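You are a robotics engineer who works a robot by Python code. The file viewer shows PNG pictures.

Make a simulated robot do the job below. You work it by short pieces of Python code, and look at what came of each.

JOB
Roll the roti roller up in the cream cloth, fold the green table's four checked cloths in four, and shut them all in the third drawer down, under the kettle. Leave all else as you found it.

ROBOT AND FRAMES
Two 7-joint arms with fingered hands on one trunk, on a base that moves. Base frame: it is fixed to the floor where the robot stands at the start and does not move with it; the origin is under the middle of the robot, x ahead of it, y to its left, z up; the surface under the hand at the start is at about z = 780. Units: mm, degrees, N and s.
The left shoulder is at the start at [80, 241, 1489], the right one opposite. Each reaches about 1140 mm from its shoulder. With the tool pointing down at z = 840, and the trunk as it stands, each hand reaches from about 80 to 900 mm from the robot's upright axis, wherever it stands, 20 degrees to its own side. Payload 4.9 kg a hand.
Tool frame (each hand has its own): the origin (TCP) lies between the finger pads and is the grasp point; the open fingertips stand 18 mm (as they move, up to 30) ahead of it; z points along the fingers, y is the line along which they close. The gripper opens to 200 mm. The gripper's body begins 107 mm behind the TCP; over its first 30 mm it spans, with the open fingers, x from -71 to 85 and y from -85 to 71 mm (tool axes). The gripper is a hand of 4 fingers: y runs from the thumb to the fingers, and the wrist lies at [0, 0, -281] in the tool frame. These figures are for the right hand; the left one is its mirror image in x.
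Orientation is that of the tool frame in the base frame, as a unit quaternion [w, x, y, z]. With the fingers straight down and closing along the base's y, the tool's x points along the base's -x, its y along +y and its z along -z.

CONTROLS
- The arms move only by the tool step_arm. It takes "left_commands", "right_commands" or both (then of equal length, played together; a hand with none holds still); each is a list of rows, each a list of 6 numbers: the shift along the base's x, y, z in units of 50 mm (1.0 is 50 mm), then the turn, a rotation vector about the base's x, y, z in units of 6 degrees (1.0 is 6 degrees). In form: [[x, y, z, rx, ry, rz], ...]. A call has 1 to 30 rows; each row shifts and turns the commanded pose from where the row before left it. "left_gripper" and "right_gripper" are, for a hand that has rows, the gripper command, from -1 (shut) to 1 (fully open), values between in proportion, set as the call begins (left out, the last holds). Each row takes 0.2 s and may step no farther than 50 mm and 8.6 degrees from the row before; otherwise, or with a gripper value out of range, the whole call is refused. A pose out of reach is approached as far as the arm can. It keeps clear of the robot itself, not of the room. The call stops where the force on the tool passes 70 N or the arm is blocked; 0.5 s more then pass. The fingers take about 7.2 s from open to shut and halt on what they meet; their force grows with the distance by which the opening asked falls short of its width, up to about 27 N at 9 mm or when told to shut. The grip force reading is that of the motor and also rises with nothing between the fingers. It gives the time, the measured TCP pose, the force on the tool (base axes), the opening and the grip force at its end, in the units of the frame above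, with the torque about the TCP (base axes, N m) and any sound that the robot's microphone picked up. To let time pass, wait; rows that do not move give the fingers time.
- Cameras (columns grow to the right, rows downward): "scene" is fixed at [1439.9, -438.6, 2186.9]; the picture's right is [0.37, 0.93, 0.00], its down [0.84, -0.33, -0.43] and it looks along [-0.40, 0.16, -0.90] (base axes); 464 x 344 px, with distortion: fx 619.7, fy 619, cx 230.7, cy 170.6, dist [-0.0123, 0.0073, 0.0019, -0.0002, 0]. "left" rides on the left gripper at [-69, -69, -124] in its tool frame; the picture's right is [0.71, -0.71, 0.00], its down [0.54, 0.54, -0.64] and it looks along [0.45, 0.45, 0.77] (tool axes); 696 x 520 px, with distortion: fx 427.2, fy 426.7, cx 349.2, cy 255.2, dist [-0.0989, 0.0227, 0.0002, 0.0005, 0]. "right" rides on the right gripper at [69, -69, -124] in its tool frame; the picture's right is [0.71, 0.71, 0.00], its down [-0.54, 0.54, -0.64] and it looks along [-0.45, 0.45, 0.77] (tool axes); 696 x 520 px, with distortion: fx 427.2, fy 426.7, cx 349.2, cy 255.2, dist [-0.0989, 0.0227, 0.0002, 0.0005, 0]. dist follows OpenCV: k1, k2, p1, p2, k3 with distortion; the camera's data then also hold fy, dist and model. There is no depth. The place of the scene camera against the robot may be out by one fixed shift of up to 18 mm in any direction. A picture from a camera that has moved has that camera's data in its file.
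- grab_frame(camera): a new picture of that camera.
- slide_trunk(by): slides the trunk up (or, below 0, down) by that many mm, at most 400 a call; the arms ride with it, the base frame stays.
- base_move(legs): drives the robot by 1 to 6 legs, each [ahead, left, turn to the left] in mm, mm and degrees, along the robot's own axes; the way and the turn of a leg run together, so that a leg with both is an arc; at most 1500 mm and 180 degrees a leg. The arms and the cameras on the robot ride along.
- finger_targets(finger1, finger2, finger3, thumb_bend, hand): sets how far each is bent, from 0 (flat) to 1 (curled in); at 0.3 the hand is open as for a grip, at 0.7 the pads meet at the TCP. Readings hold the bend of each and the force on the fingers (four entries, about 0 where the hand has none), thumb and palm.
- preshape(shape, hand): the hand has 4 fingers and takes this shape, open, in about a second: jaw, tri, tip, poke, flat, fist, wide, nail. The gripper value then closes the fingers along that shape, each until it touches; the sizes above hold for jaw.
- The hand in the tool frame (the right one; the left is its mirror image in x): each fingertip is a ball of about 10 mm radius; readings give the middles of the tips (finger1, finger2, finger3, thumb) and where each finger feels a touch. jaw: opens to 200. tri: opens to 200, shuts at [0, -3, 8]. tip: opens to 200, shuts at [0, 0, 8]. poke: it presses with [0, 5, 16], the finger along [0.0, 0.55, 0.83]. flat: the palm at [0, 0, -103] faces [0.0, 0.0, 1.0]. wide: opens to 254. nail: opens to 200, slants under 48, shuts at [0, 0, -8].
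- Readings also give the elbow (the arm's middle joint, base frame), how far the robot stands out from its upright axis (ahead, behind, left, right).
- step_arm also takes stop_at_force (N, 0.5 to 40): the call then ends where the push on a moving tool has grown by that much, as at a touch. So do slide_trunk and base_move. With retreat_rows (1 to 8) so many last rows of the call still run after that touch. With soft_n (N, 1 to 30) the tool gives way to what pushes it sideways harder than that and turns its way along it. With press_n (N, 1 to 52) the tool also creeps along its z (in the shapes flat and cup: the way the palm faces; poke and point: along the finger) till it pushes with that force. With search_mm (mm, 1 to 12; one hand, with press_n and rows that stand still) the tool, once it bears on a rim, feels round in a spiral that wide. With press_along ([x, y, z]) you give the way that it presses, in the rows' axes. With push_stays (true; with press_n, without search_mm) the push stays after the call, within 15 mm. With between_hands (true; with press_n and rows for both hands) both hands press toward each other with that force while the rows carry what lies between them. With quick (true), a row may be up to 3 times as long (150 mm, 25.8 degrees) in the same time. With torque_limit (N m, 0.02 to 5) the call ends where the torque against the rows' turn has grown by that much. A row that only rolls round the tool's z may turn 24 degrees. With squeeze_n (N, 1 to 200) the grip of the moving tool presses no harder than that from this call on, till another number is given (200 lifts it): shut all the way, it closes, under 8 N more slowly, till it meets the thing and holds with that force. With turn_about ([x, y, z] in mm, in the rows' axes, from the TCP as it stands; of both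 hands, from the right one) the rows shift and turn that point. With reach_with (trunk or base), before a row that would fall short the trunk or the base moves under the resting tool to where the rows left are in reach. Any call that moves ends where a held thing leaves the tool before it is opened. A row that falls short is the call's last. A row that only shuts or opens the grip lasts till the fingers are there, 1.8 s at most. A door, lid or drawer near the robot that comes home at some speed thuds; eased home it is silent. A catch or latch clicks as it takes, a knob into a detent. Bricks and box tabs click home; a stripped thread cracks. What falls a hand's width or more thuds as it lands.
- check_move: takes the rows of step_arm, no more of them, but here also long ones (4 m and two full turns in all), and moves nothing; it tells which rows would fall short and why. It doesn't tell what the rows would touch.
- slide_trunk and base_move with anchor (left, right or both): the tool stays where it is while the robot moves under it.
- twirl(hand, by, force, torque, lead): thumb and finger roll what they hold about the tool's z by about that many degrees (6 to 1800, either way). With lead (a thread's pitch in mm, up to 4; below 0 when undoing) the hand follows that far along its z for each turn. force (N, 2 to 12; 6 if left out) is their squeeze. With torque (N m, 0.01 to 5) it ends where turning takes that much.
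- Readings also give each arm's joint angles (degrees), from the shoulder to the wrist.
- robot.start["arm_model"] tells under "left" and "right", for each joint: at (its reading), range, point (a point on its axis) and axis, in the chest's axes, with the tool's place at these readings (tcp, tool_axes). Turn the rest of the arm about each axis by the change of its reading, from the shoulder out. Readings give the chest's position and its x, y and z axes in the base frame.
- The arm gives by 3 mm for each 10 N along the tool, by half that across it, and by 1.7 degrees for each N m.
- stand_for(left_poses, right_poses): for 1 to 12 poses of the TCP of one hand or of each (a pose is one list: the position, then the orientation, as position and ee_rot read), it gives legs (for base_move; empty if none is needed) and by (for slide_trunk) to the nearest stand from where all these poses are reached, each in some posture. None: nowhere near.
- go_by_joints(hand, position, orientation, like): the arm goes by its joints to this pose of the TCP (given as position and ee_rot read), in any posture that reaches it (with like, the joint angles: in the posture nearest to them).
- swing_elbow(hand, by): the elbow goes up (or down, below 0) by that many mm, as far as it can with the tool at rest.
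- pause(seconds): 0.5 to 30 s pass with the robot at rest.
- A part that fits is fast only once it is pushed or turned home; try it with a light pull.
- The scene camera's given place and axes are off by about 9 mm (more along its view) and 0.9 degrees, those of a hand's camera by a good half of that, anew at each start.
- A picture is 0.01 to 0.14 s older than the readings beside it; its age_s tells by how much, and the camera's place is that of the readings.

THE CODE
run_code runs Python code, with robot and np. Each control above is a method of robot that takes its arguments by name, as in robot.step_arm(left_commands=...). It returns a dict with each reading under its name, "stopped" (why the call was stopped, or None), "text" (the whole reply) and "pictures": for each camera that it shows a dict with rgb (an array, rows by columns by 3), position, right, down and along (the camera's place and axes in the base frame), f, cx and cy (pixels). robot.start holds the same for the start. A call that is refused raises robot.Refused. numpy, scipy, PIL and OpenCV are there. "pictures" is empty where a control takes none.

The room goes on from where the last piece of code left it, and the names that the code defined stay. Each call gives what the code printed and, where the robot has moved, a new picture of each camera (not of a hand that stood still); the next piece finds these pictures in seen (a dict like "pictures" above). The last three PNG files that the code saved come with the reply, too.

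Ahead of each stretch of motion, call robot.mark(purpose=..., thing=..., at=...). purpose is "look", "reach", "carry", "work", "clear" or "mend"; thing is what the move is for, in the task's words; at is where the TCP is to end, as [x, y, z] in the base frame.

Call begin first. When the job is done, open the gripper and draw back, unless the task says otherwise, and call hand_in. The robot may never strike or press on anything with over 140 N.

Request:
begin()

```text
The code runs in /workdir/runs/start0.
clock: 0.0
left_position: [667.6, 116.6, 940.3]
left_ee_rot: [-0.001, 0.0, 1.0, 0.001]
left_wrist_force: [0.0, 0.0, 0.0]
left_ft_torque: [0.0, 0.0, 0.0]
left_width: 199.8
left_grasp_force: 0.0
left_shape: jaw
left_bend: [0.3, 0.3, 0.3, 0.3]
left_finger forces: [0.0, 0.0, 0.0, 0.0, 0.0, 0.1]
left_fingertips: [[-109.9, 0.8, 7.6], [0.2, 109.7, 8.2], [110.0, 0.2, 7.8], [0.0, -109.5, 8.4]]
left_joint angles: [-60.9, 47.0, 81.0, 93.2, -46.9, -98.6, 64.8]
left_elbow: [277.0, -29.0, 1189.0]
right_position: [651.5, -446.8, 918.9]
right_ee_rot: [-0.001, 0.0, 1.0, 0.0]
right_wrist_force: [0.0, 0.0, 0.0]
right_ft_torque: [0.0, 0.0, 0.0]
right_width: 199.8
right_grasp_force: 0.1
right_shape: jaw
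right_bend: [0.3, 0.3, 0.3, 0.3]
right_finger forces: [0.0, 0.0, 0.1, 0.0, 0.0, 0.2]
right_fingertips: [[110.2, 0.1, 7.8], [0.0, 108.9, 7.8], [-108.9, -0.4, 8.3], [0.1, -109.8, 7.4]]
right_joint angles: [67.5, 44.9, -79.1, 90.1, 44.2, -97.6, -75.2]
right_elbow: [240.0, -522.0, 1177.0]
trunk travel left (down, up): [-506.0, 334.0]
robot x, y, heading: [0.2, -1.9, -0.1]
stands out: [790.0, 300.0, 350.0, 610.0]
chest position: [6.1, -3.5, 1488.5]
chest axes: [[1.0, -0.0001, -0.0041], [0.0001, 1.0, 0.0023], [0.0041, -0.0023, 1.0]]
at 0 s; pictures: scene, right, left
```

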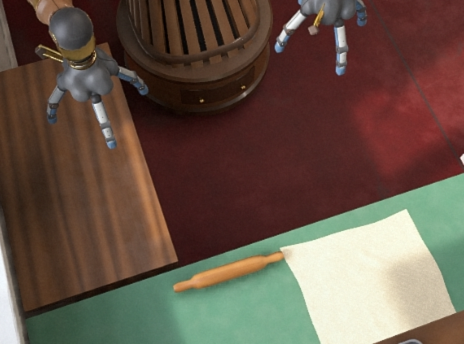

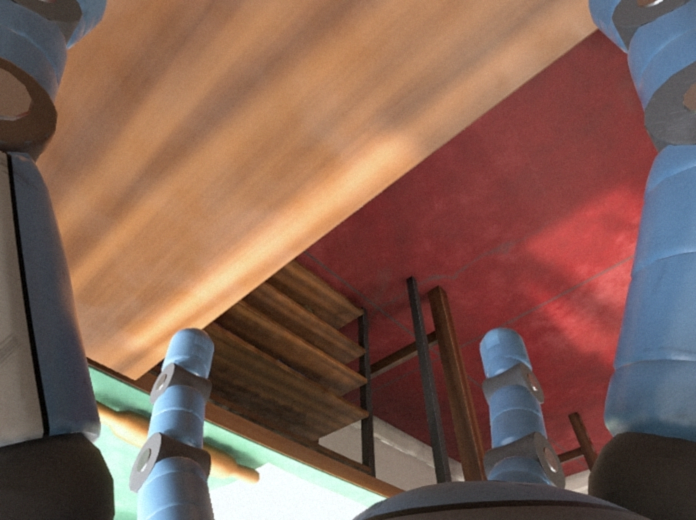

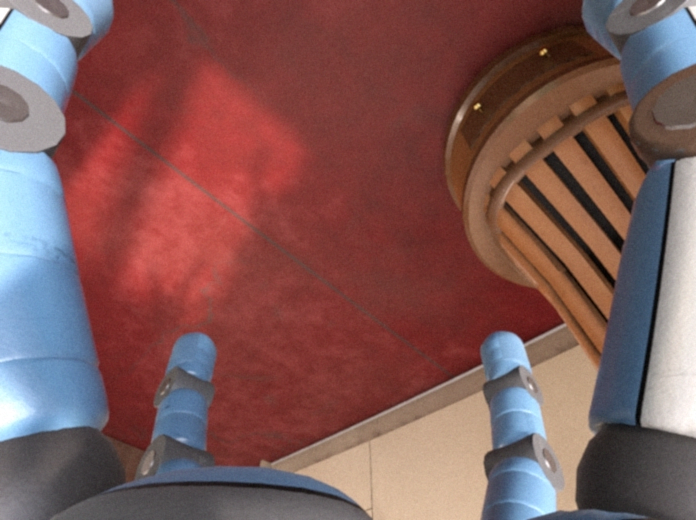

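```python
import numpy as np, cv2, json
from PIL import Image
print(robot.start.keys())
for k,v in robot.start.items():
    if k not in('pictures','text'): print(k, v)
for c,p in robot.start['pictures'].items():
    print(c,{k:v for k,v in p.items() if k!='rgb'})
im=robot.start['pictures']['scene']['rgb']
Image.fromarray(im).resize((464*3,344*3),Image.LANCZOS).save('s0.png')
print([m for m in dir(robot) if not m.startswith('_')])
```

```text
dict_keys(['stopped', 'text', 'clock', 'left_position', 'left_ee_rot', 'left_wrist_force', 'left_ft_torque', 'left_width', 'left_grasp_force', 'left_shape', 'left_bend', 'left_finger forces', 'left_fingertips', 'left_joint angles', 'left_elbow', 'right_position', 'right_ee_rot', 'right_wrist_force', 'right_ft_torque', 'right_width', 'right_grasp_force', 'right_shape', 'right_bend', 'right_finger forces', 'right_fingertips', 'right_joint angles', 'right_elbow', 'trunk travel left (down, up)', 'robot x, y, heading', 'stands out', 'chest position', 'chest axes', 'pictures', 'arm_model'])
stopped None
clock 0.0
left_position [667.6, 116.6, 940.3]
left_ee_rot [-0.001, 0.0, 1.0, 0.001]
left_wrist_force [0.0, 0.0, 0.0]
left_ft_torque [0.0, 0.0, 0.0]
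left_width 199.8
left_grasp_force 0.0
left_shape jaw
left_bend [0.3, 0.3, 0.3, 0.3]
left_finger forces [0.0, 0.0, 0.0, 0.0, 0.0, 0.1]
left_fingertips [[-109.9, 0.8, 7.6], [0.2, 109.7, 8.2], [110.0, 0.2, 7.8], [0.0, -109.5, 8.4]]
left_joint angles [-60.9, 47.0, 81.0, 93.2, -46.9, -98.6, 64.8]
left_elbow [277.0, -29.0, 1189.0]
right_position [651.5, -446.8, 918.9]
right_ee_rot [-0.001, 0.0, 1.0, 0.0]
right_wrist_force [0.0, 0.0, 0.0]
right_ft_torque [0.0, 0.0, 0.0]
right_width 199.8
right_grasp_force 0.1
right_shape jaw
right_bend [0.3, 0.3, 0.3, 0.3]
right_finger forces [0.0, 0.0, 0.1, 0.0, 0.0, 0.2]
right_fingertips [[110.2, 0.1, 7.8], [0.0, 108.9, 7.8], [-108.9, -0.4, 8.3], [0.1, -109.8, 7.4]]
right_joint angles [67.5, 44.9, -79.1, 90.1, 44.2, -97.6, -75.2]
right_elbow [240.0, -522.0, 1177.0]
trunk travel left (down, up) [-506.0, 334.0]
robot x, y, heading [0.2, -1.9, -0.1]
stands out [790.0, 300.0, 350.0, 610.0]
chest position [6.1, -3.5, 1488.5]
chest axes [[1.0, -0.0001, -0.0041], [0.0001, 1.0, 0.0023], [0.0041, -0.0023, 1.0]]
arm_model {'left': {'at': [-60.92, 47.05, 80.98, 93.16, -46.85, -98.62, 64.79], 'range': [[-107.0, 107.0], [-66.0, 124.0], [-147.0, 147.0], [2.0, 147.0], [-164.0, 164.0], [-115.0, 115.0], [-172.0, 172.0]], 'point': [[73.4, 244.7, 110.2], [73.9, 244.4, -0.1], [122.0, 158.4, -91.1], [272.1, -26.3, -298.6], [407.0, 3.8, -305.9], [657.8, 122.2, -262.5], [658.3, 121.9, -332.5]], 'axis': [[-0.0041, 0.0023, 1.0], [-0.8739, -0.4861, -0.0025], [-0.3586, 0.6412, 0.6784], [0.1871, -0.6627, 0.7252], [-0.8934, -0.4217, -0.1549], [0.4259, -0.9047, 0.0064], [-0.0073, 0.0037, 1.0]], 'slides': [False, False, False, False, False, False, False], 'tcp': [659.9, 121.1, -543.2], 'tool_axes': [[-1.0, -0.0001, -0.0073], [0.0, 1.0, -0.0037], [0.0073, -0.0037, -1.0]]},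 'right': {'at': [67.49, 44.87, -79.14, 90.12, 44.21, -97.61, -75.17], 'range': [[-107.0, 107.0], [-66.0, 124.0], [-147.0, 147.0], [2.0, 147.0], [-164.0, 164.0], [-115.0, 115.0], [-172.0, 172.0]], 'point': [[73.4, -237.2, 111.3], [73.9, -237.4, 1.0], [110.5, -325.1, -93.7], [235.6, -519.2, -309.1], [373.5, -512.6, -320.1], [642.2, -441.2, -281.5], [642.6, -441.5, -351.5]], 'axis': [[0.0041, -0.0023, -1.0], [-0.9238, -0.3829, -0.0029], [0.273, -0.6534, -0.7061], [0.0896, -0.7135, 0.6949], [0.9573, 0.2543, 0.1377], [0.256, -0.9667, 0.0059], [0.0066, -0.0044, -1.0]], 'slides': [False, False, False, False, False, False, False], 'tcp': [644.0, -442.4, -562.2], 'tool_axes': [[-1.0, 0.0, -0.0066], [0.0, 1.0, -0.0044], [0.0066, -0.0044, -1.0]]}}
scene {'position': array([1439.9, -438.6, 2186.9]), 'right': array([0.3702, 0.9289, 0.    ]), 'down': array([ 0.8395, -0.3346, -0.4281]), 'along': array([-0.3977,  0.1585, -0.9037]), 'f': 619.7, 'cx': 230.7, 'cy': 170.6, 'fy': 619.0, 'dist': array([-0.0123,  0.0073,  0.0019, -0.0002,  0.    ]), 'model': 'radial', 'age_s': 0.04}
right {'position': array([ 582.7, -515.7, 1043.2]), 'right': array([-7.082e-01,  7.060e-01, -1.000e-04]), 'down': array([0.5412, 0.5429, 0.6422]), 'along': array([ 0.4535,  0.4547, -0.7665]), 'f': 427.2, 'cx': 349.2, 'cy': 255.2, 'fy': 426.7, 'dist': array([-0.0989,  0.0227,  0.0002,  0.0005,  0.    ]), 'model': 'radial', 'age_s': 0.047}
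left {'position': array([ 737.2,   47.1, 1063.5]), 'right': array([-0.706 , -0.7082,  0.    ]), 'down': array([-0.5424,  0.5407,  0.643 ]), 'along': array([-0.4554,  0.4539, -0.7658]), 'f': 427.2, 'cx': 349.2, 'cy': 255.2, 'fy': 426.7, 'dist': array([-0.0989,  0.0227,  0.0002,  0.0005,  0.    ]), 'model': 'radial', 'age_s': 0.053}
['Refused', 'start']
at 0 s; pictures: s0.png
```

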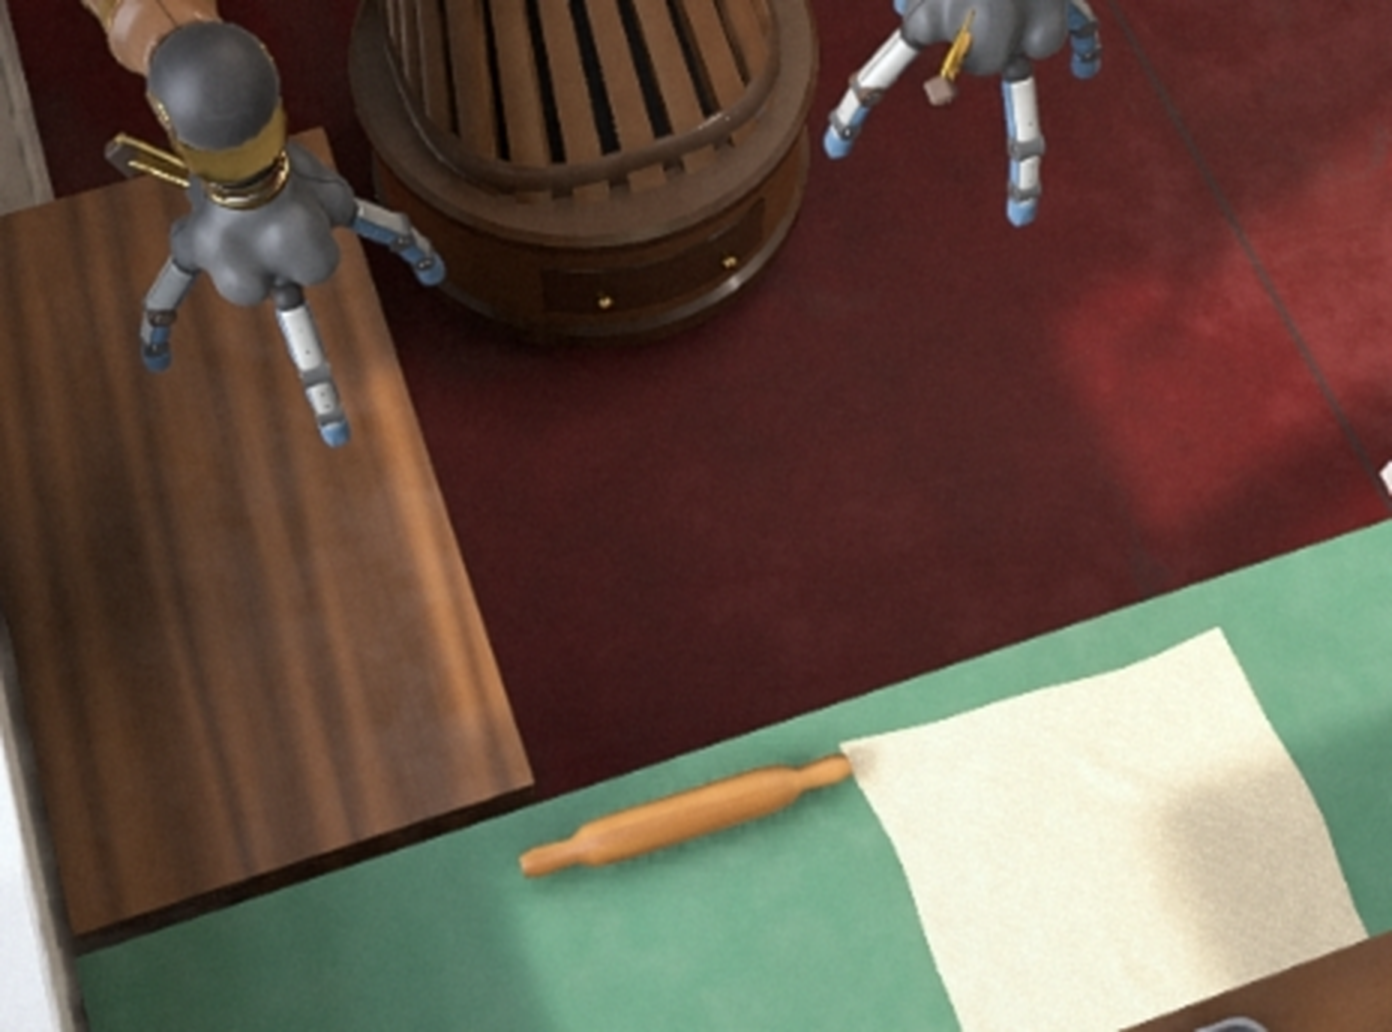

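```python
from scipy.spatial.transform import Rotation as Rot, Slerp
np.set_printoptions(precision=1,suppress=True,linewidth=160)
def Kd(p): return np.array([[p['f'],0,p['cx']],[0,p.get('fy',p['f']),p['cy']],[0,0,1.]]),np.array(p.get('dist',[0]*5),float)
def Rc(p): return np.array([p['right'],p['down'],p['along']],float)
def ray(p,u,v):
    K,d=Kd(p)
    n=cv2.undistortPointsIter(np.array([[[u,v]]],float),K,d,None,None,(3,50,1e-9))[0,0]
    r=Rc(p).T@np.array([n[0],n[1],1.]); return r/np.linalg.norm(r)
def hit(p,u,v,z,ax=2):
    r=ray(p,u,v); o=np.array(p['position'],float); return o+r*(z-o[ax])/r[ax]
def proj(p,P):
    P=np.atleast_2d(np.array(P,float)); K,d=Kd(p)
    X=(P-p['position'])@Rc(p).T
    return cv2.projectPoints(X,np.zeros(3),np.zeros(3),K,d)[0][:,0]
def tri(obs):
    A=np.zeros((3,3));b=np.zeros(3)
    for p,u,v in obs:
        r=ray(p,u,v);M=np.eye(3)-np.outer(r,r);A+=M;b+=M@p['position']
    X=np.linalg.solve(A,b)
    e=[float(np.linalg.norm(np.cross(X-p['position'],ray(p,u,v)))) for p,u,v in obs]
    return X,np.round(e,1)
def ortho(p,z,x0,x1,y0,y1,s=1.0,grid=50,name=None):
    # top view: up=+x, left=+y
    xs=np.arange(x1,x0,-1/s); ys=np.arange(y1,y0,-1/s)
    Y,X=np.meshgrid(ys,xs); P=np.stack([X,Y,np.full_like(X,z)],-1).reshape(-1,3)
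    C=(P-p['position'])@Rc(p).T; K,d=Kd(p)
    a=C[:,0]/C[:,2];b=C[:,1]/C[:,2];r2=a*a+b*b;k=1+d[0]*r2+d[1]*r2*r2
    u=K[0,0]*(a*k+2*d[2]*a*b+d[3]*(r2+2*a*a))+K[0,2];v=K[1,1]*(b*k+d[2]*(r2+2*b*b)+2*d[3]*a*b)+K[1,2]
    bad=(C[:,2]<=0)|(r2>2.0);u[bad]=-10;v[bad]=-10
    o=cv2.remap(np.ascontiguousarray(p['rgb']),u.reshape(X.shape).astype('f4'),v.reshape(X.shape).astype('f4'),cv2.INTER_CUBIC)
    if grid:
        g=o.copy()
        for x in np.arange(np.ceil(x0/grid)*grid,x1,grid):
            r=int(round((x1-x)*s));cv2.line(g,(0,r),(o.shape[1],r),(0,0,255),1)
        for y in np.arange(np.ceil(y0/grid)*grid,y1,grid):
            c=int(round((y1-y)*s));cv2.line(g,(c,0),(c,o.shape[0]),(0,0,255),1)
        o=cv2.addWeighted(o,.72,g,.28,0)
        for x in np.arange(np.ceil(x0/grid)*grid,x1,grid):
            cv2.putText(o,str(int(x)),(2,int((x1-x)*s)-2),0,.4,(255,255,0),1)
        for y in np.arange(np.ceil(y0/grid)*grid,y1,grid):
            cv2.putText(o,str(int(y)),(int((y1-y)*s)+2,12),0,.4,(255,255,0),1)
    if name: Image.fromarray(o).save(name)
    return o
def crop(p,u0,v0,u1,v1,s,name,gam=1.0):
    im=p['rgb'][v0:v1,u0:u1]
    if gam!=1: im=(255*(im/255.)**gam).astype('u1')
    Image.fromarray(im).resize((int((u1-u0)*s),int((v1-v0)*s)),Image.BICUBIC).save(name)
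S0=robot.start['pictures']['scene'];R0=robot.start['pictures']['right'];L0=robot.start['pictures']['left']
ortho(S0,780,300,1500,-900,400,.9,100,'o.png')
crop(R0,60,230,696,520,2,'r.png',.7)
print(tri([(S0,177,261),(R0,137,380)]))
print(tri([(S0,174,288),(R0,100,412)]))
print(tri([(S0,283,255),(R0,258,476)]))
```

```text
(array([ 999.9, -401.6,  799.6]), array([5., 5.]))
(array([1060. , -419.7,  817.1]), array([4.9, 4.9]))
(array([1084.1, -174.5,  807.6]), array([11.1, 11.1]))
at 0 s; pictures: o.png, r.png
```

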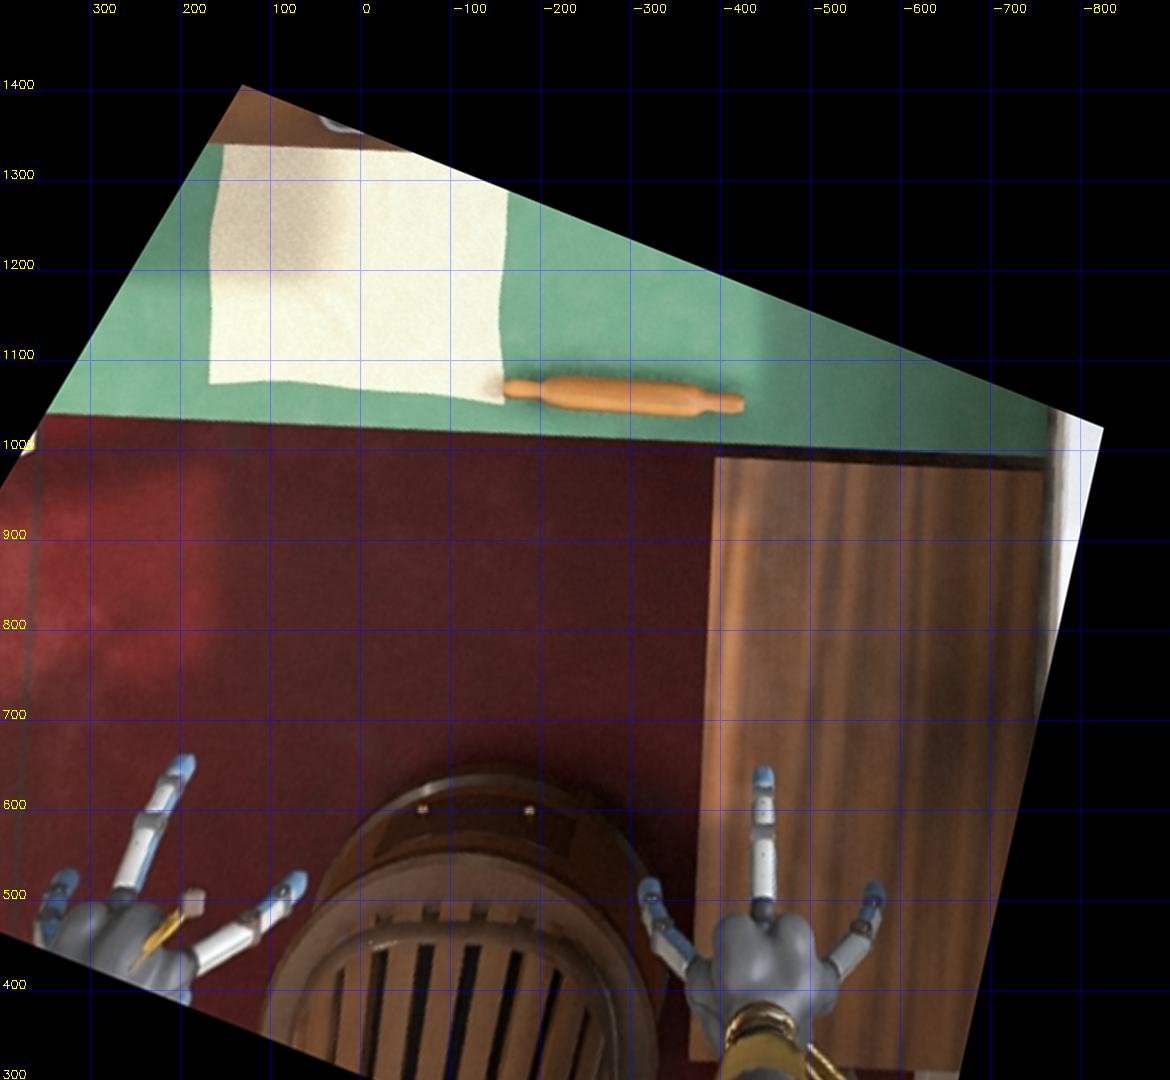

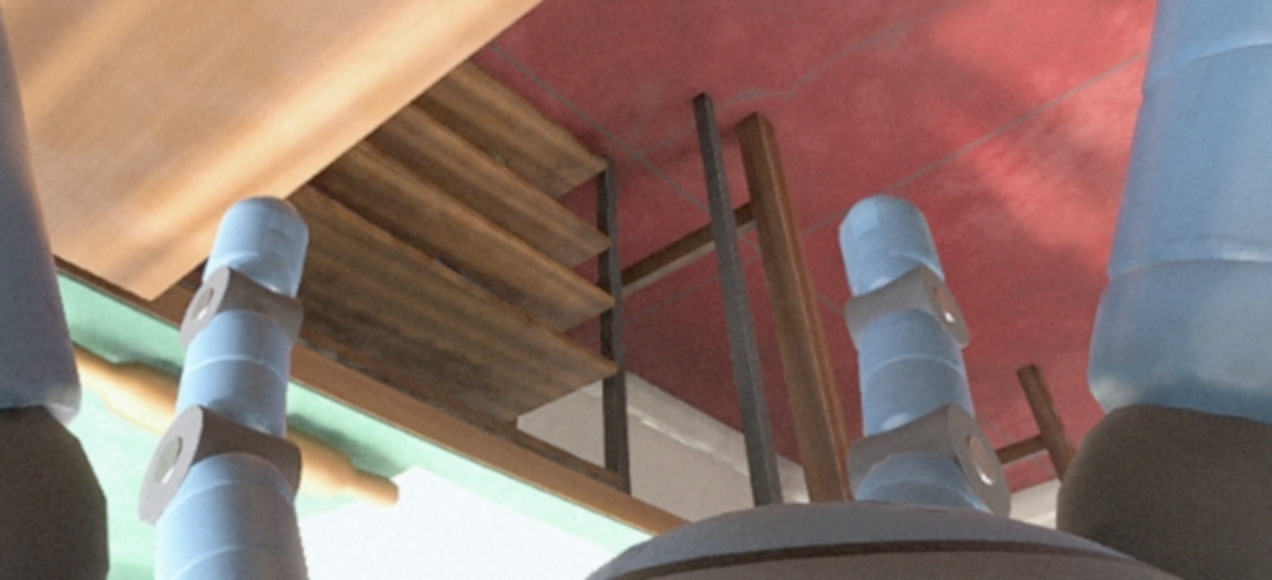

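```python
ST=dict(robot.start)
PIC={}
def upd(r):
    global ST
    for k,v in r.items():
        if k!='pictures': ST[k]=v
    for c,p in r.get('pictures',{}).items(): PIC[c]=p
    return r
def q2R(q): return Rot.from_quat([q[1],q[2],q[3],q[0]])
def R2q(R): q=R.as_quat(); return [float(q[3]),float(q[0]),float(q[1]),float(q[2])]
def pose(h): return np.array(ST[h+'_position'],float),q2R(ST[h+'_ee_rot'])
DOWN=Rot.from_matrix(np.array([[-1,0,0],[0,1,0],[0,0,-1.]]))
def Rz(a): return Rot.from_euler('z',a,degrees=True)
def Rx(a): return Rot.from_euler('x',a,degrees=True)
def Ry(a): return Rot.from_euler('y',a,degrees=True)
def tiltto(az,t):
    # turns the fingers from straight down toward azimuth az by t
    a=np.radians(az); return Rot.from_rotvec(np.radians(t)*np.array([np.sin(a),-np.cos(a),0]))
def seglen(p0,R0,p1,R1,v,w): return max(np.linalg.norm(p1-p0)/v,np.degrees((R1*R0.inv()).magnitude())/w,1e-6)
def sample(P,Rs,T,t):
    i=min(max(np.searchsorted(T,t,side='right')-1,0),len(P)-2); a=(t-T[i])/(T[i+1]-T[i]);a=min(max(a,0),1)
    return P[i]*(1-a)+P[i+1]*a, Rot.from_rotvec((Rs[i+1]*Rs[i].inv()).as_rotvec()*a)*Rs[i]
def plan(way,v=40,w=7,ease=True,start=None):
    # way: {hand:[(pos,Rot or None),...]} ; same number of waypoints -> synchronised
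    D={}
    for h,wp in way.items():
        p,R=start[h] if start else pose(h);P=[p];Rs=[R]
        for q in wp:
            P.append(np.array(q[0],float) if q[0] is not None else P[-1]);Rs.append(q[1] if q[1] is not None else Rs[-1])
        D[h]=(P,Rs,np.array([seglen(P[i],Rs[i],P[i+1],Rs[i+1],v,w) for i in range(len(P)-1)]))
    if len({len(d[2]) for d in D.values()})==1:
        L=np.max([d[2] for d in D.values()],0); D={h:(d[0],d[1],L) for h,d in D.items()}
    tot=max(d[2].sum() for d in D.values())
    n=max(1,int(np.ceil(tot+(1.2 if ease and tot>1.5 else 0))))
    wt=np.ones(n)
    if ease and n>=3: wt[0]=.45;wt[-1]=.35
    s=np.concatenate([[0],np.cumsum(wt)])/wt.sum()
    out={}
    for h,(P,Rs,L) in D.items():
        T=np.concatenate([[0],np.cumsum(L)]);pts=[sample(P,Rs,T,a*T[-1]) for a in s]
        out[h]=[[float(x) for x in np.concatenate([(b[0]-a[0])/50,np.degrees((b[1]*a[1].inv()).as_rotvec())/6])] for a,b in zip(pts,pts[1:])]
    return out
def show(hs=('left','right')):
    for h in hs:
        p,R=pose(h);M=R.as_matrix()
        print(h,'p',p,'z',np.round(M[:,2],2).tolist(),'y',np.round(M[:,1],2).tolist(),'F',ST[h+'_wrist_force'],'w',ST[h+'_width'],'g',ST[h+'_grasp_force'],'ff',ST[h+'_finger forces'],'el',ST[h+'_elbow'],'J',ST[h+'_joint angles'])
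    print('t',ST['clock'],'base',ST['robot x, y, heading'],'chest',ST['chest position'],'stopped',ST['stopped'])
def g_of(w): return float(np.clip(w/100.-1,-1,1))
def run(rows,grip={},**kw):
    n=len(next(iter(rows.values())));k=int(np.ceil(n/30));m=int(np.ceil(n/k))
    for i in range(0,n,m):
        a={h+'_commands':r[i:i+m] for h,r in rows.items()}
        if i==0:
            for h,g in grip.items(): a[h+'_gripper']=g_of(g)
        r=upd(robot.step_arm(**a,**kw))
        if r['stopped']: print('STOP',r['stopped']);break
    return r
def go(way,grip={},v=40,w=7,ease=True,tail=0,**kw):
    rows=plan(way,v,w,ease)
    for h in rows: rows[h]+=[[0.]*6]*tail
    return run(rows,grip,**kw)
def chk(way,start=None):
    rows=plan(way,120,20,False,start)
    r=robot.check_move(**{h+'_commands':x for h,x in rows.items()});print(r['text'])
def grab(c):
    r=robot.grab_frame(camera=c);PIC[c]=r['pictures'][c];return PIC[c]
def up(p,name,s=1.5,gam=1):
    im=p['rgb'][::-1,::-1]
    if gam!=1: im=(255*(im/255.)**gam).astype('u1')
    Image.fromarray(im).resize((int(696*s),int(520*s)),Image.BICUBIC).save(name)
RL=tiltto(80,28)*Rz(-55)*DOWN
RR=tiltto(20,22)*Rz(-25)*DOWN
way={'left':[((560,380,1280),RL)],'right':[((640,-330,1260),RR)]}
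chk(way)
```

```text
every row is in reach
left fingertips at the last pose, as now bent (base frame): [[624.0, 303.0, 1237.0], [648.0, 439.0, 1310.0], [495.0, 466.0, 1310.0], [471.0, 330.0, 1237.0]]
right fingertips at the last pose, as now bent (base frame): [[548.0, -280.0, 1225.0], [683.0, -231.0, 1283.0], [735.0, -376.0, 1283.0], [600.0, -426.0, 1225.0]]
at 0 s; pictures: scene
```

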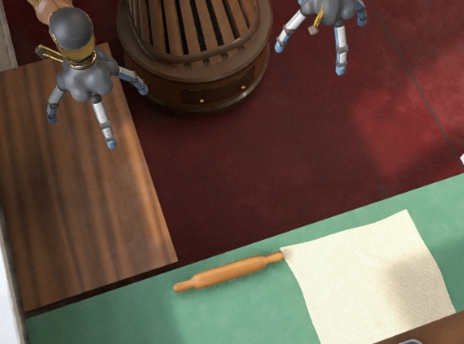

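```python
robot.mark(purpose='look',thing='checked cloths, kettle and drawers',at=[560,380,1280])
go(way);show()
```

```text
left p [ 560.4  379.4 1280.4] z [0.08, 0.46, -0.88] y [0.8, 0.49, 0.33] F [2.3, -1.2, -0.2] w 199.8 g 0.1 ff [0.1, 0.0, 0.0, 0.0, 0.0, 0.0] el [366.0, -50.0, 1301.0] J [-50.8, 63.0, 65.6, 127.8, -86.1, -97.3, -34.9]
right p [ 639.2 -328.4 1261.3] z [0.35, 0.13, -0.93] y [0.38, 0.89, 0.26] F [1.6, -0.3, -0.8] w 199.8 g 0.1 ff [0.0, 0.0, 0.0, 0.0, 0.0, 0.0] el [271.0, -616.0, 1332.0] J [68.2, 67.6, -69.7, 124.8, 70.4, -99.6, -18.3]
t 3.8 base [0.2, -1.9, -0.1] chest [6.0, -3.1, 1488.8] stopped None
at 4 s; pictures: scene, right, left
```

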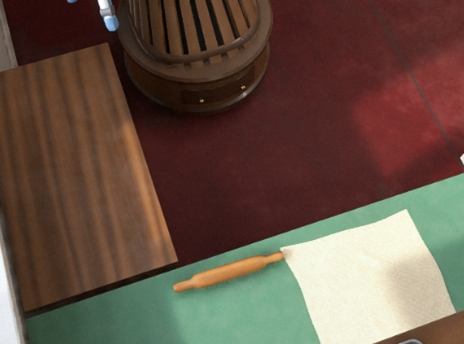

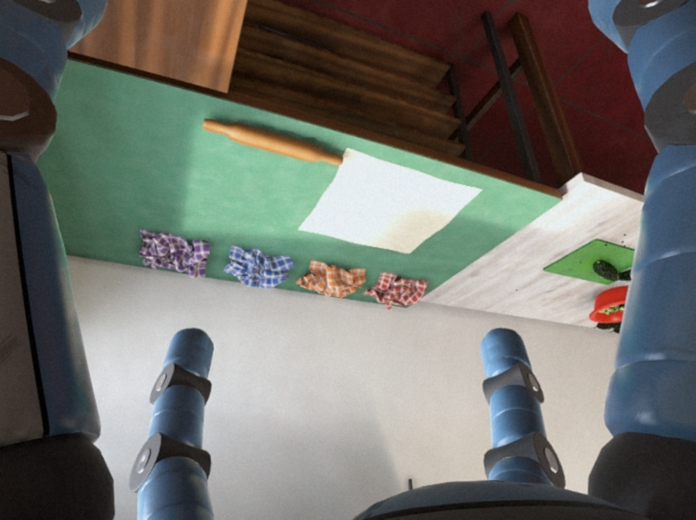

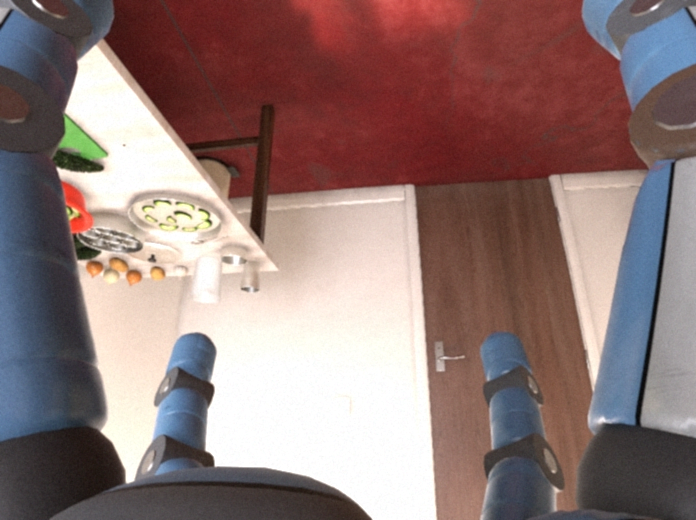

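```python
R1=PIC['right'];L1=PIC['left']
print(R1['position'],L1['position'])
for nm,o in {'wood corner':[(R0,137,380),(R1,228,93)],'cloth near right':[(R0,267,464),(R1,347,149)],'roller end':[(R0,258,476),(R1,341,160)],
 'clothNL':[(S0,407,210),(R1,481,189)],'clothNR':[(S0,280,248),(R1,347,149)],'rollR':[(S0,174,288),(R1,204,124)]}.items(): print(nm,tri(o))
ortho(R1,780,900,1800,-900,700,.85,100,'o.png')
up(R1,'r.png',2,.8)
```

```text
Traceback (most recent call last):
  File "code5", line 2, in <module>
    R1=PIC['right'];L1=PIC['left']
       ~~~^^^^^^^^^
KeyError: 'right'
at 4 s; pictures: none, as the robot has not moved
```

```python
print(PIC.keys(),seen.keys())
R1=seen['right'];L1=seen['left']
print(R1['position'],L1['position'])
for nm,o in {'wood corner':[(R0,137,380),(R1,228,93)],'cloth near right':[(R0,267,464),(R1,347,149)],'roller end':[(R0,258,476),(R1,341,160)],
 'clothNL':[(S0,407,210),(R1,481,189)],'clothNR':[(S0,280,248),(R1,347,149)],'rollR':[(S0,174,288),(R1,204,124)]}.items(): print(nm,tri(o))
ortho(R1,780,900,1800,-900,700,.85,100,'o.png')
up(R1,'r.png',2,.8)
```

```text
dict_keys([]) dict_keys(['scene', 'right', 'left'])
[ 511.  -374.9 1340.6] [ 536.1  236.8 1343.7]
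wood corner (array([1026.1, -399.1,  783.8]), array([0.9, 0.9]))
cloth near right (array([1089.8, -169.8,  782.3]), array([1.5, 1.5]))
roller end (array([1103.7, -174.9,  798. ]), array([0.7, 0.7]))
clothNL (array([1089.4,  146.5,  798.3]), array([13.8, 13.8]))
clothNR (array([1062. , -171.3,  808.3]), array([7.1, 7.1]))
rollR (array([1063.5, -425.7,  826.8]), array([1.1, 1.1]))
at 4 s; pictures: o.png, r.png
```

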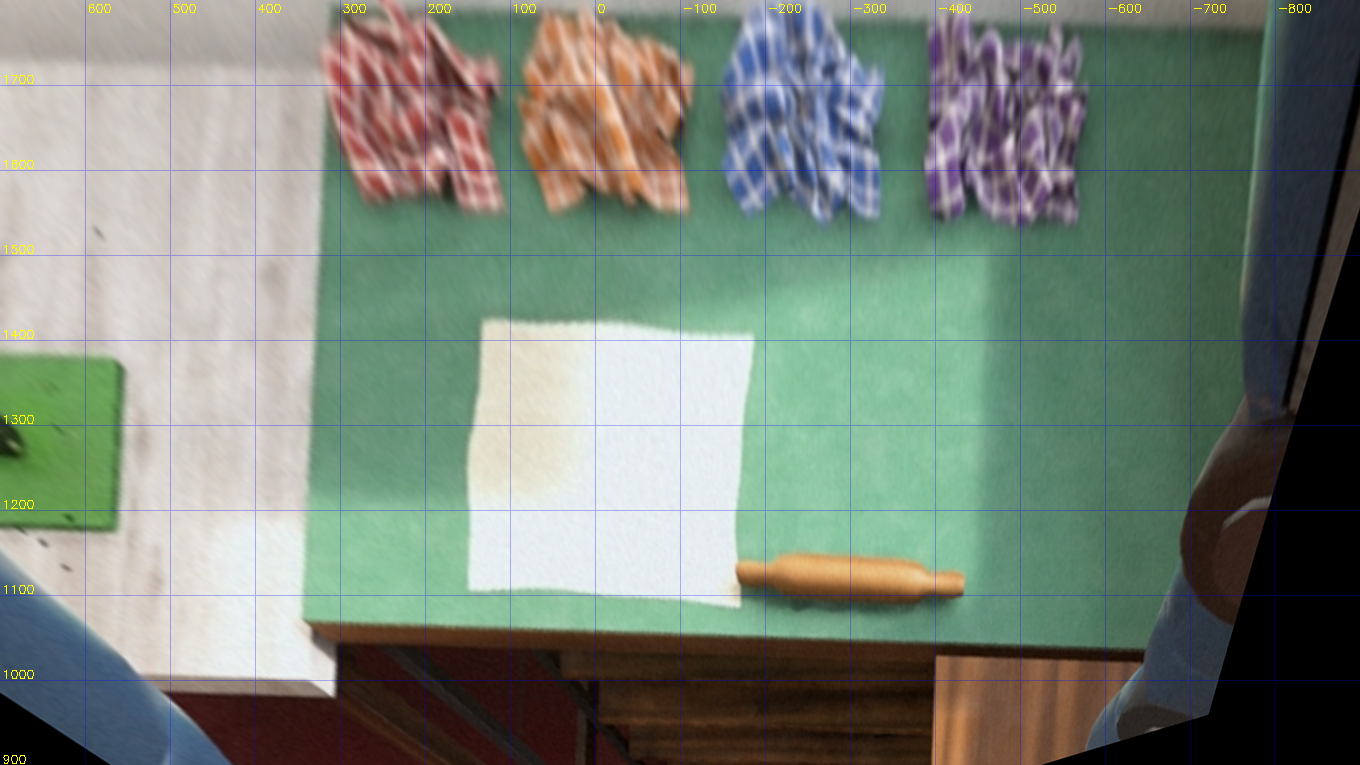

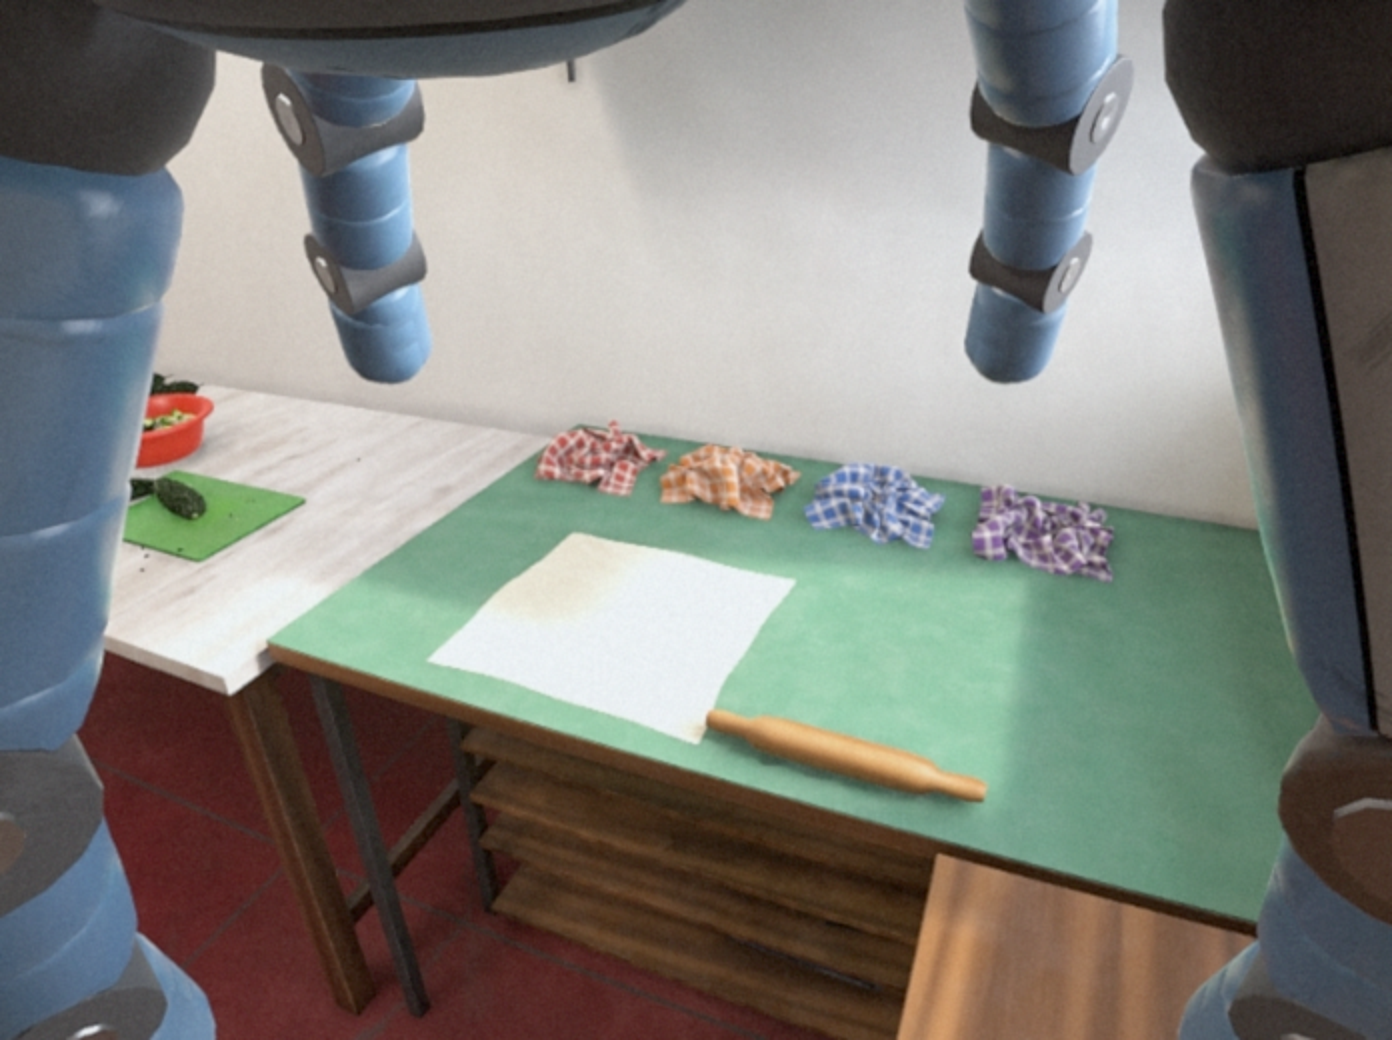

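```python
RL2=Rz(68)*RL
way={'left':[((480,480,1280),RL2)]}
chk(way)
robot.mark(purpose='look',thing='drawers under the kettle',at=[480,480,1280])
go(way);show()
```

```text
every row is in reach
left fingertips at the last pose, as now bent (base frame): [[575.0, 513.0, 1237.0], [459.0, 586.0, 1310.0], [376.0, 454.0, 1310.0], [492.0, 381.0, 1237.0]]
left p [ 479.   482.2 1280.5] z [-0.4, 0.25, -0.88] y [-0.15, 0.93, 0.33] F [0.3, -1.5, -0.3] w 199.8 g 0.0 ff [0.0, 0.0, 0.1, 0.0, 0.0, 0.1] el [470.0, 39.0, 1394.0] J [-32.5, 76.5, 74.1, 114.6, -109.9, -98.1, 17.2]
right p [ 638.9 -328.7 1261.2] z [0.35, 0.13, -0.93] y [0.38, 0.89, 0.26] F [1.3, 0.4, -1.5] w 199.8 g 0.1 ff [0.0, 0.1, 0.1, 0.1, 0.1, 0.0] el [271.0, -616.0, 1331.0] J [68.3, 67.7, -69.5, 124.9, 70.6, -99.6, -18.4]
t 7.1 base [0.2, -1.9, -0.1] chest [6.5, -2.2, 1487.5] stopped None
at 7 s; pictures: scene, left
```

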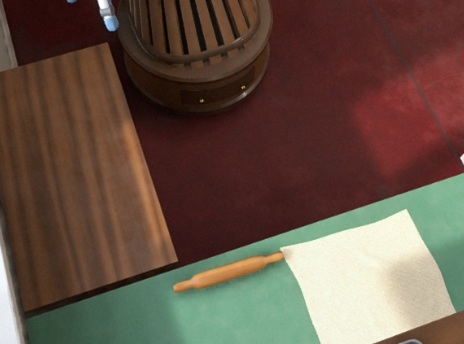

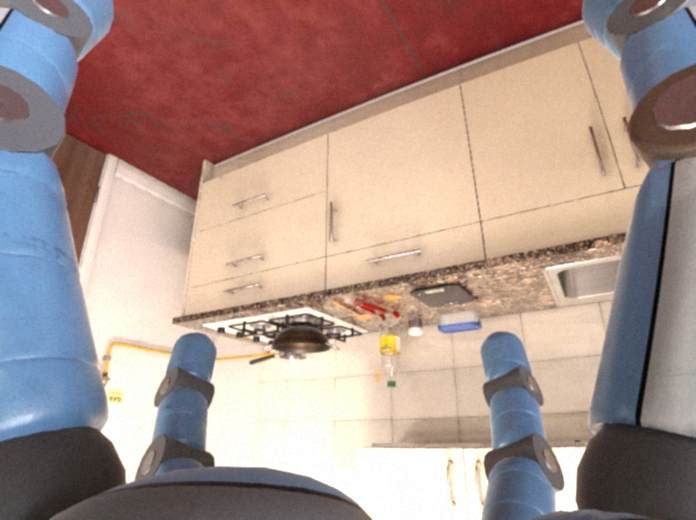

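```python
L2=seen['left'];print(L2['position'],L2['along'])
up(L2,'r.png',2,1.2)
for uv in [(212,163),(420,78),(580,20),(105,152)]: print(uv,hit(L2,*uv,0))
for uv in [(415,184),(550,175),(270,195),(267,105)]: print('L1',uv,hit(L1,*uv,0))
for uv in [(173,319),(400,280),(620,235)]: print(uv,hit(L2,*uv,900))
```

```text
[ 601.7  404.8 1343.2] [-0.8  0.5 -0.4]
(212, 163) [-657.9 2091.1    0. ]
(420, 78) [-698.3  870.6    0. ]
(580, 20) [-729.6  247.3    0. ]
(105, 152) [-257.1 2493.9    0. ]
L1 (415, 184) [ 522.4 2449.5    0. ]
L1 (550, 175) [-260.  2468.7    0. ]
L1 (270, 195) [1415.  2426.2    0. ]
L1 (267, 105) [1157.9 1652.9    0. ]
(173, 319) [-554.8 2077.   900. ]
(400, 280) [-600.7  966.1  900. ]
(620, 235) [-586.3  326.9  900. ]
at 7 s; pictures: r.png
```

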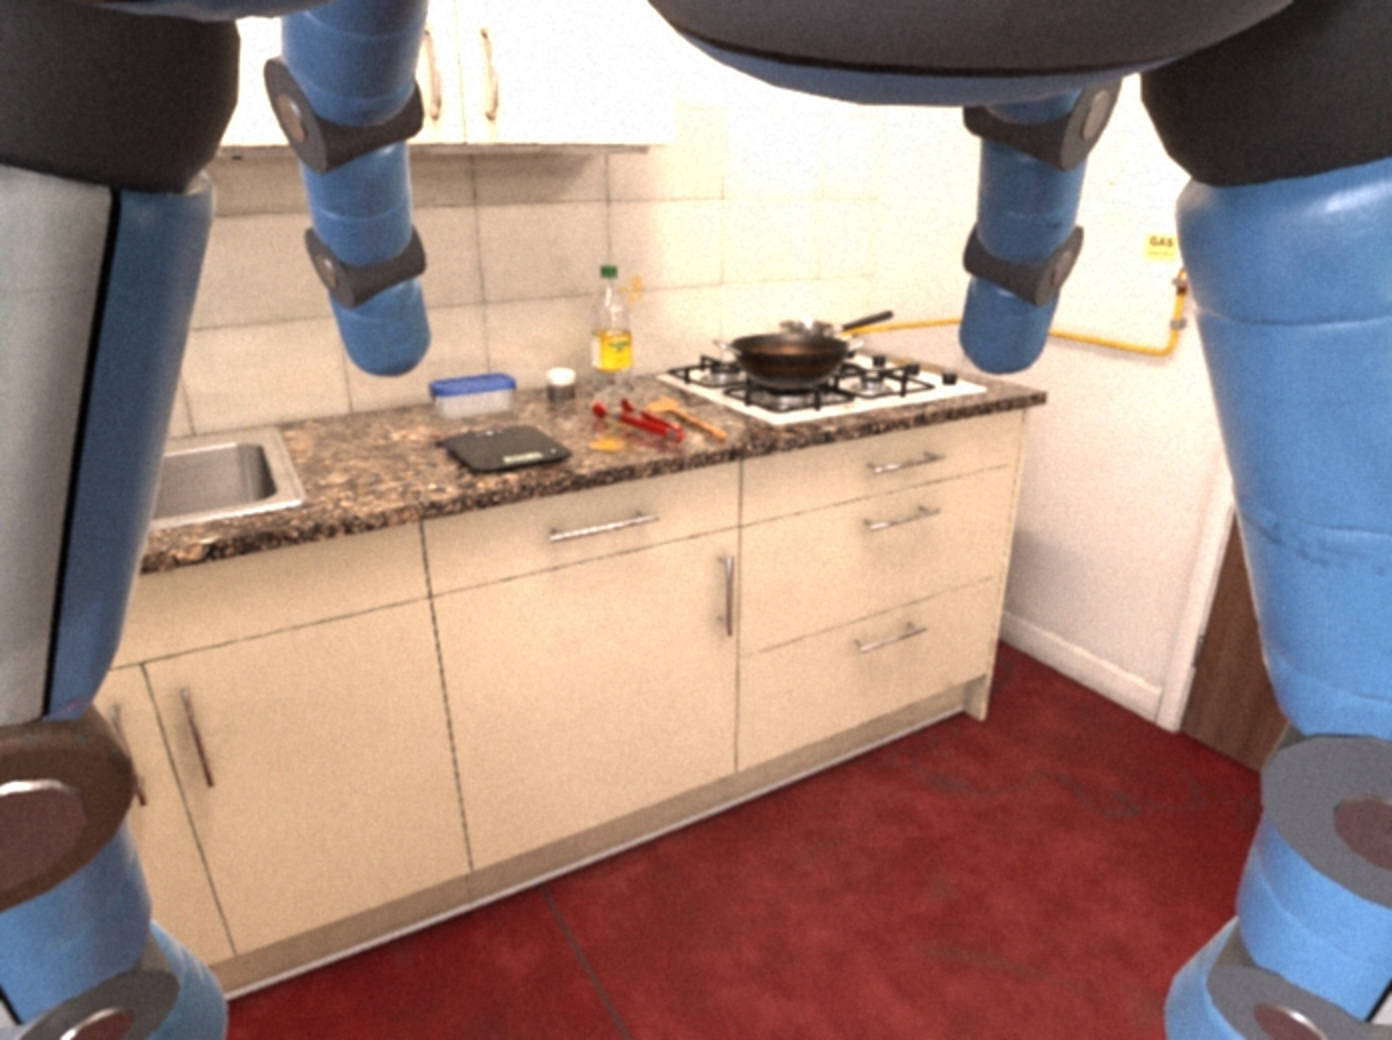

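```python
for uv in [(486,14),(451,67),(520,14)]: print('floor',uv,hit(R1,*uv,0))
print('leg',tri([(R0,411,277),(R1,487,13)]),tri([(R0,364,312),(R1,452,66)]))
print('shelf corners',tri([(R0,367,415),(R1,465,146)]),tri([(R0,366,381),(R1,461,120)]),tri([(R0,362,312),(R1,449,66)]))
for x in (1700,1770): print('bracket',hit(R1,411,479,x,0))
for z in (1500,1600,1700,1800): print('shelf edge',hit(S0,374,343,z),hit(S0,463,310,z))
crop(R0,60,340,400,520,4,'a.png',1.3)
crop(R1,60,40,400,220,4,'b.png')
print(robot.stand_for(left_poses=[[1620,100,820]+R2q(DOWN),[1100,130,820]+R2q(DOWN)],right_poses=[[1560,-560,820]+R2q(DOWN),[1100,-290,820]+R2q(DOWN)])['text'])
```

```text
floor (486, 14) [1119.9  325.8    0. ]
floor (451, 67) [1345.   328.1    0. ]
floor (520, 14) [1077.   430.8    0. ]
leg (array([1137.3,  347.3,  -39.4]), array([3.7, 3.7])) (array([1341.8,  325.9,    4.7]), array([4.6, 4.6]))
shelf corners (array([1317.7,  296.4,  428.5]), array([3.9, 3.9])) (array([1319.7,  300.3,  314.1]), array([4.9, 4.9])) (array([1334.2,  306.5,   22.6]), array([4.1, 4.1]))
bracket [1700.   244.1 1342.3]
bracket [1770.   280.5 1342.4]
shelf edge [1387.3 -250.4 1500. ] [1392. -142. 1500.]
shelf edge [1395.  -277.8 1600. ] [1399.  -185.1 1600. ]
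shelf edge [1402.6 -305.2 1700. ] [1406.  -228.3 1700. ]
shelf edge [1410.3 -332.6 1800. ] [1412.9 -271.5 1800. ]
legs: [[975.0, 0.0, 0.0]]
by: 0.0
at 7 s; pictures: scene, a.png, b.png
```

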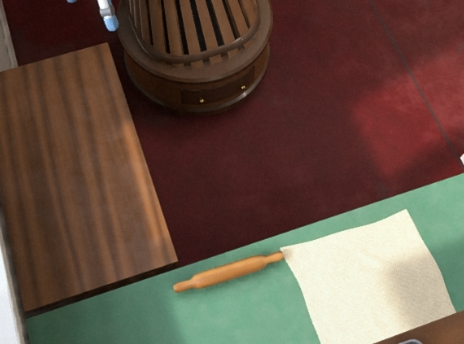

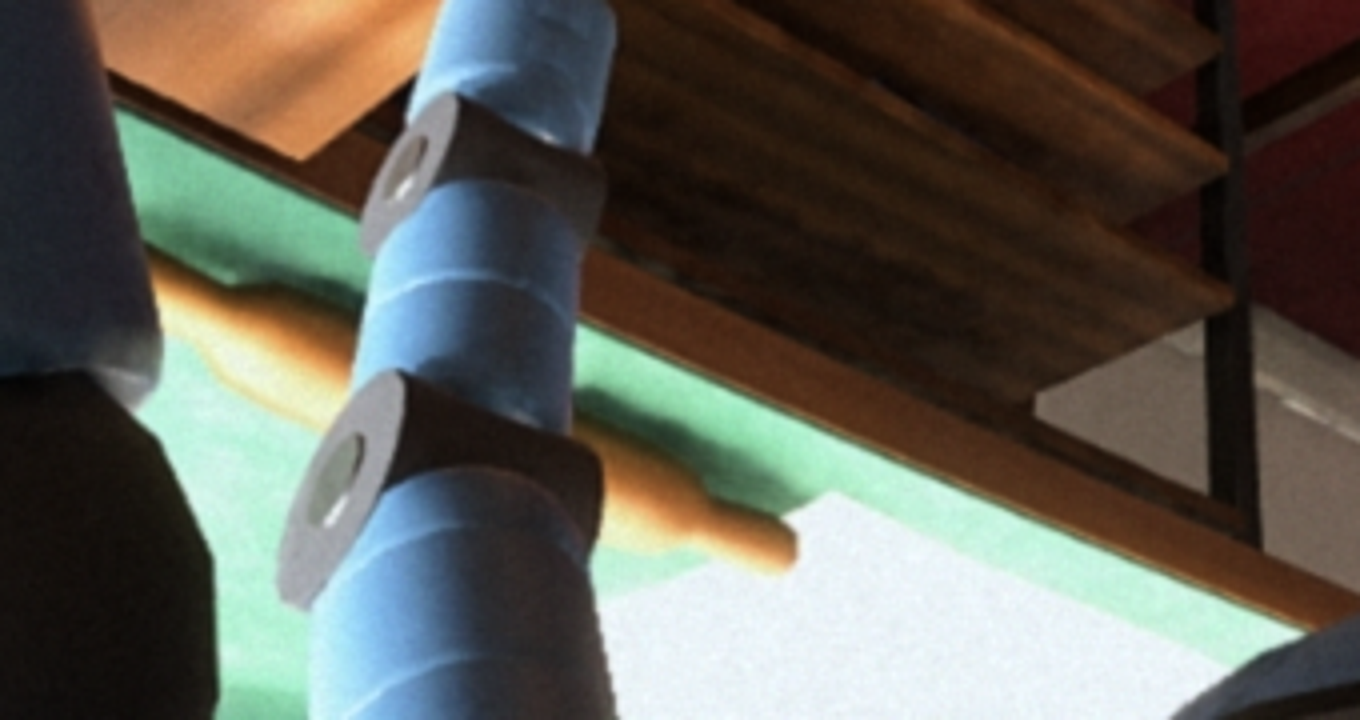

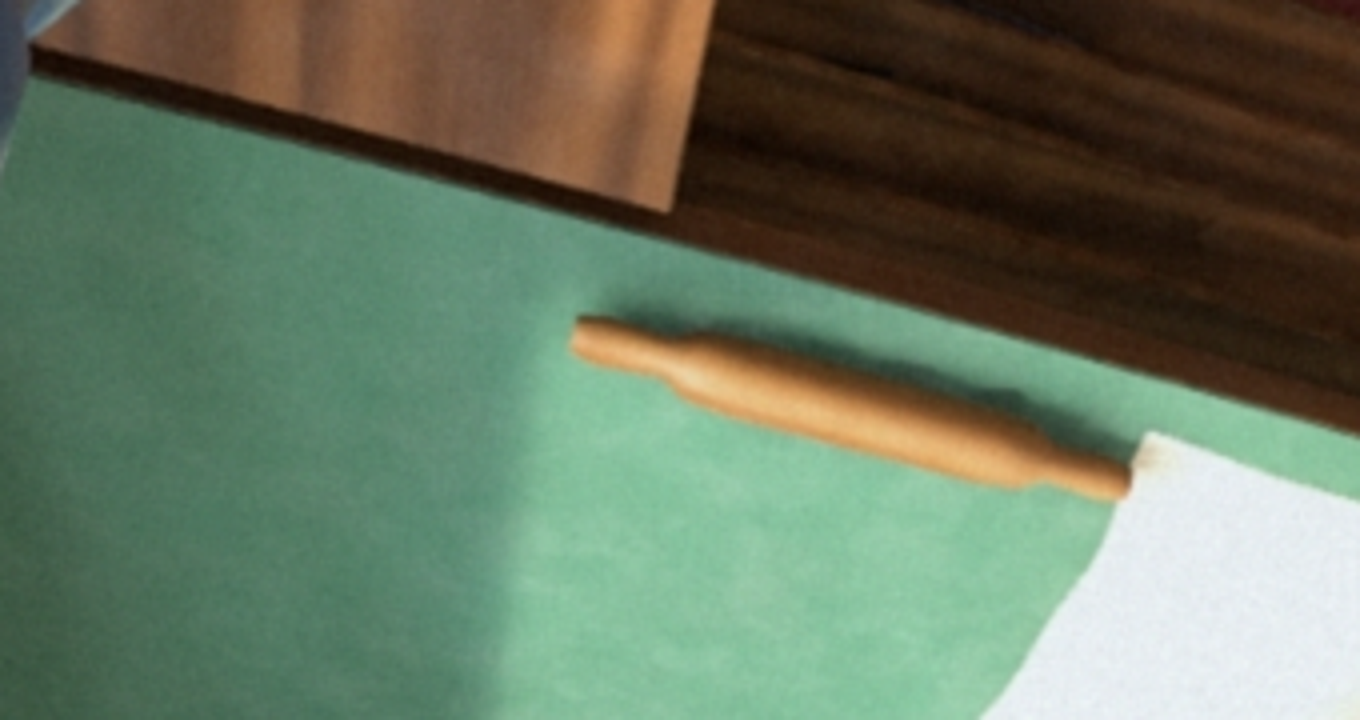

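```python
def RR_(yaw=0): return Rz(yaw)*DOWN          # right hand
def RL_(yaw=0): return Rz(180-yaw)*DOWN      # left hand, mirror image
robot.mark(purpose='reach',thing='cream cloth',at=[420,230,1080])
r=upd(robot.go_by_joints(hand='left',position=[420,230,1080],orientation=R2q(RL_(0)),like=[60,35,-60,110,40,-95,-45]))
print(r['text'][:300]);show()
```

```text
clock: 21.7
left_position: [420.3, 229.5, 1079.7]
left_ee_rot: [0.002, 1.0, 0.002, -0.001]
left_wrist_force: [0.3, 0.2, 0.7]
left_ft_torque: [-0.07, 0.2, 0.0]
left_width: 199.8
left_grasp_force: 0.0
left_shape: jaw
left_bend: [0.3, 0.3, 0.3, 0.3]
left_finger forces: [0.0, 0.0, 0.0, 0.0, 0.1, 0.0]
le
left p [ 420.3  229.5 1079.7] z [-0.0, -0.0, -1.0] y [0.0, -1.0, 0.0] F [0.3, 0.2, 0.7] w 199.8 g 0.0 ff [0.0, 0.0, 0.0, 0.0, 0.1, 0.0] el [287.0, 625.0, 1382.0] J [66.8, 77.9, -107.4, 142.1, 68.8, -89.0, -12.5]
right p [ 638.9 -327.8 1261.5] z [0.35, 0.13, -0.93] y [0.38, 0.89, 0.26] F [1.8, 1.1, -0.6] w 199.8 g 0.0 ff [0.0, 0.0, 0.0, 0.0, 0.0, 0.0] el [270.0, -616.0, 1331.0] J [68.4, 67.5, -69.7, 124.7, 70.4, -99.5, -18.6]
t 21.7 base [0.2, -1.9, -0.1] chest [5.2, -0.4, 1488.5] stopped None
at 22 s; pictures: scene, left
```

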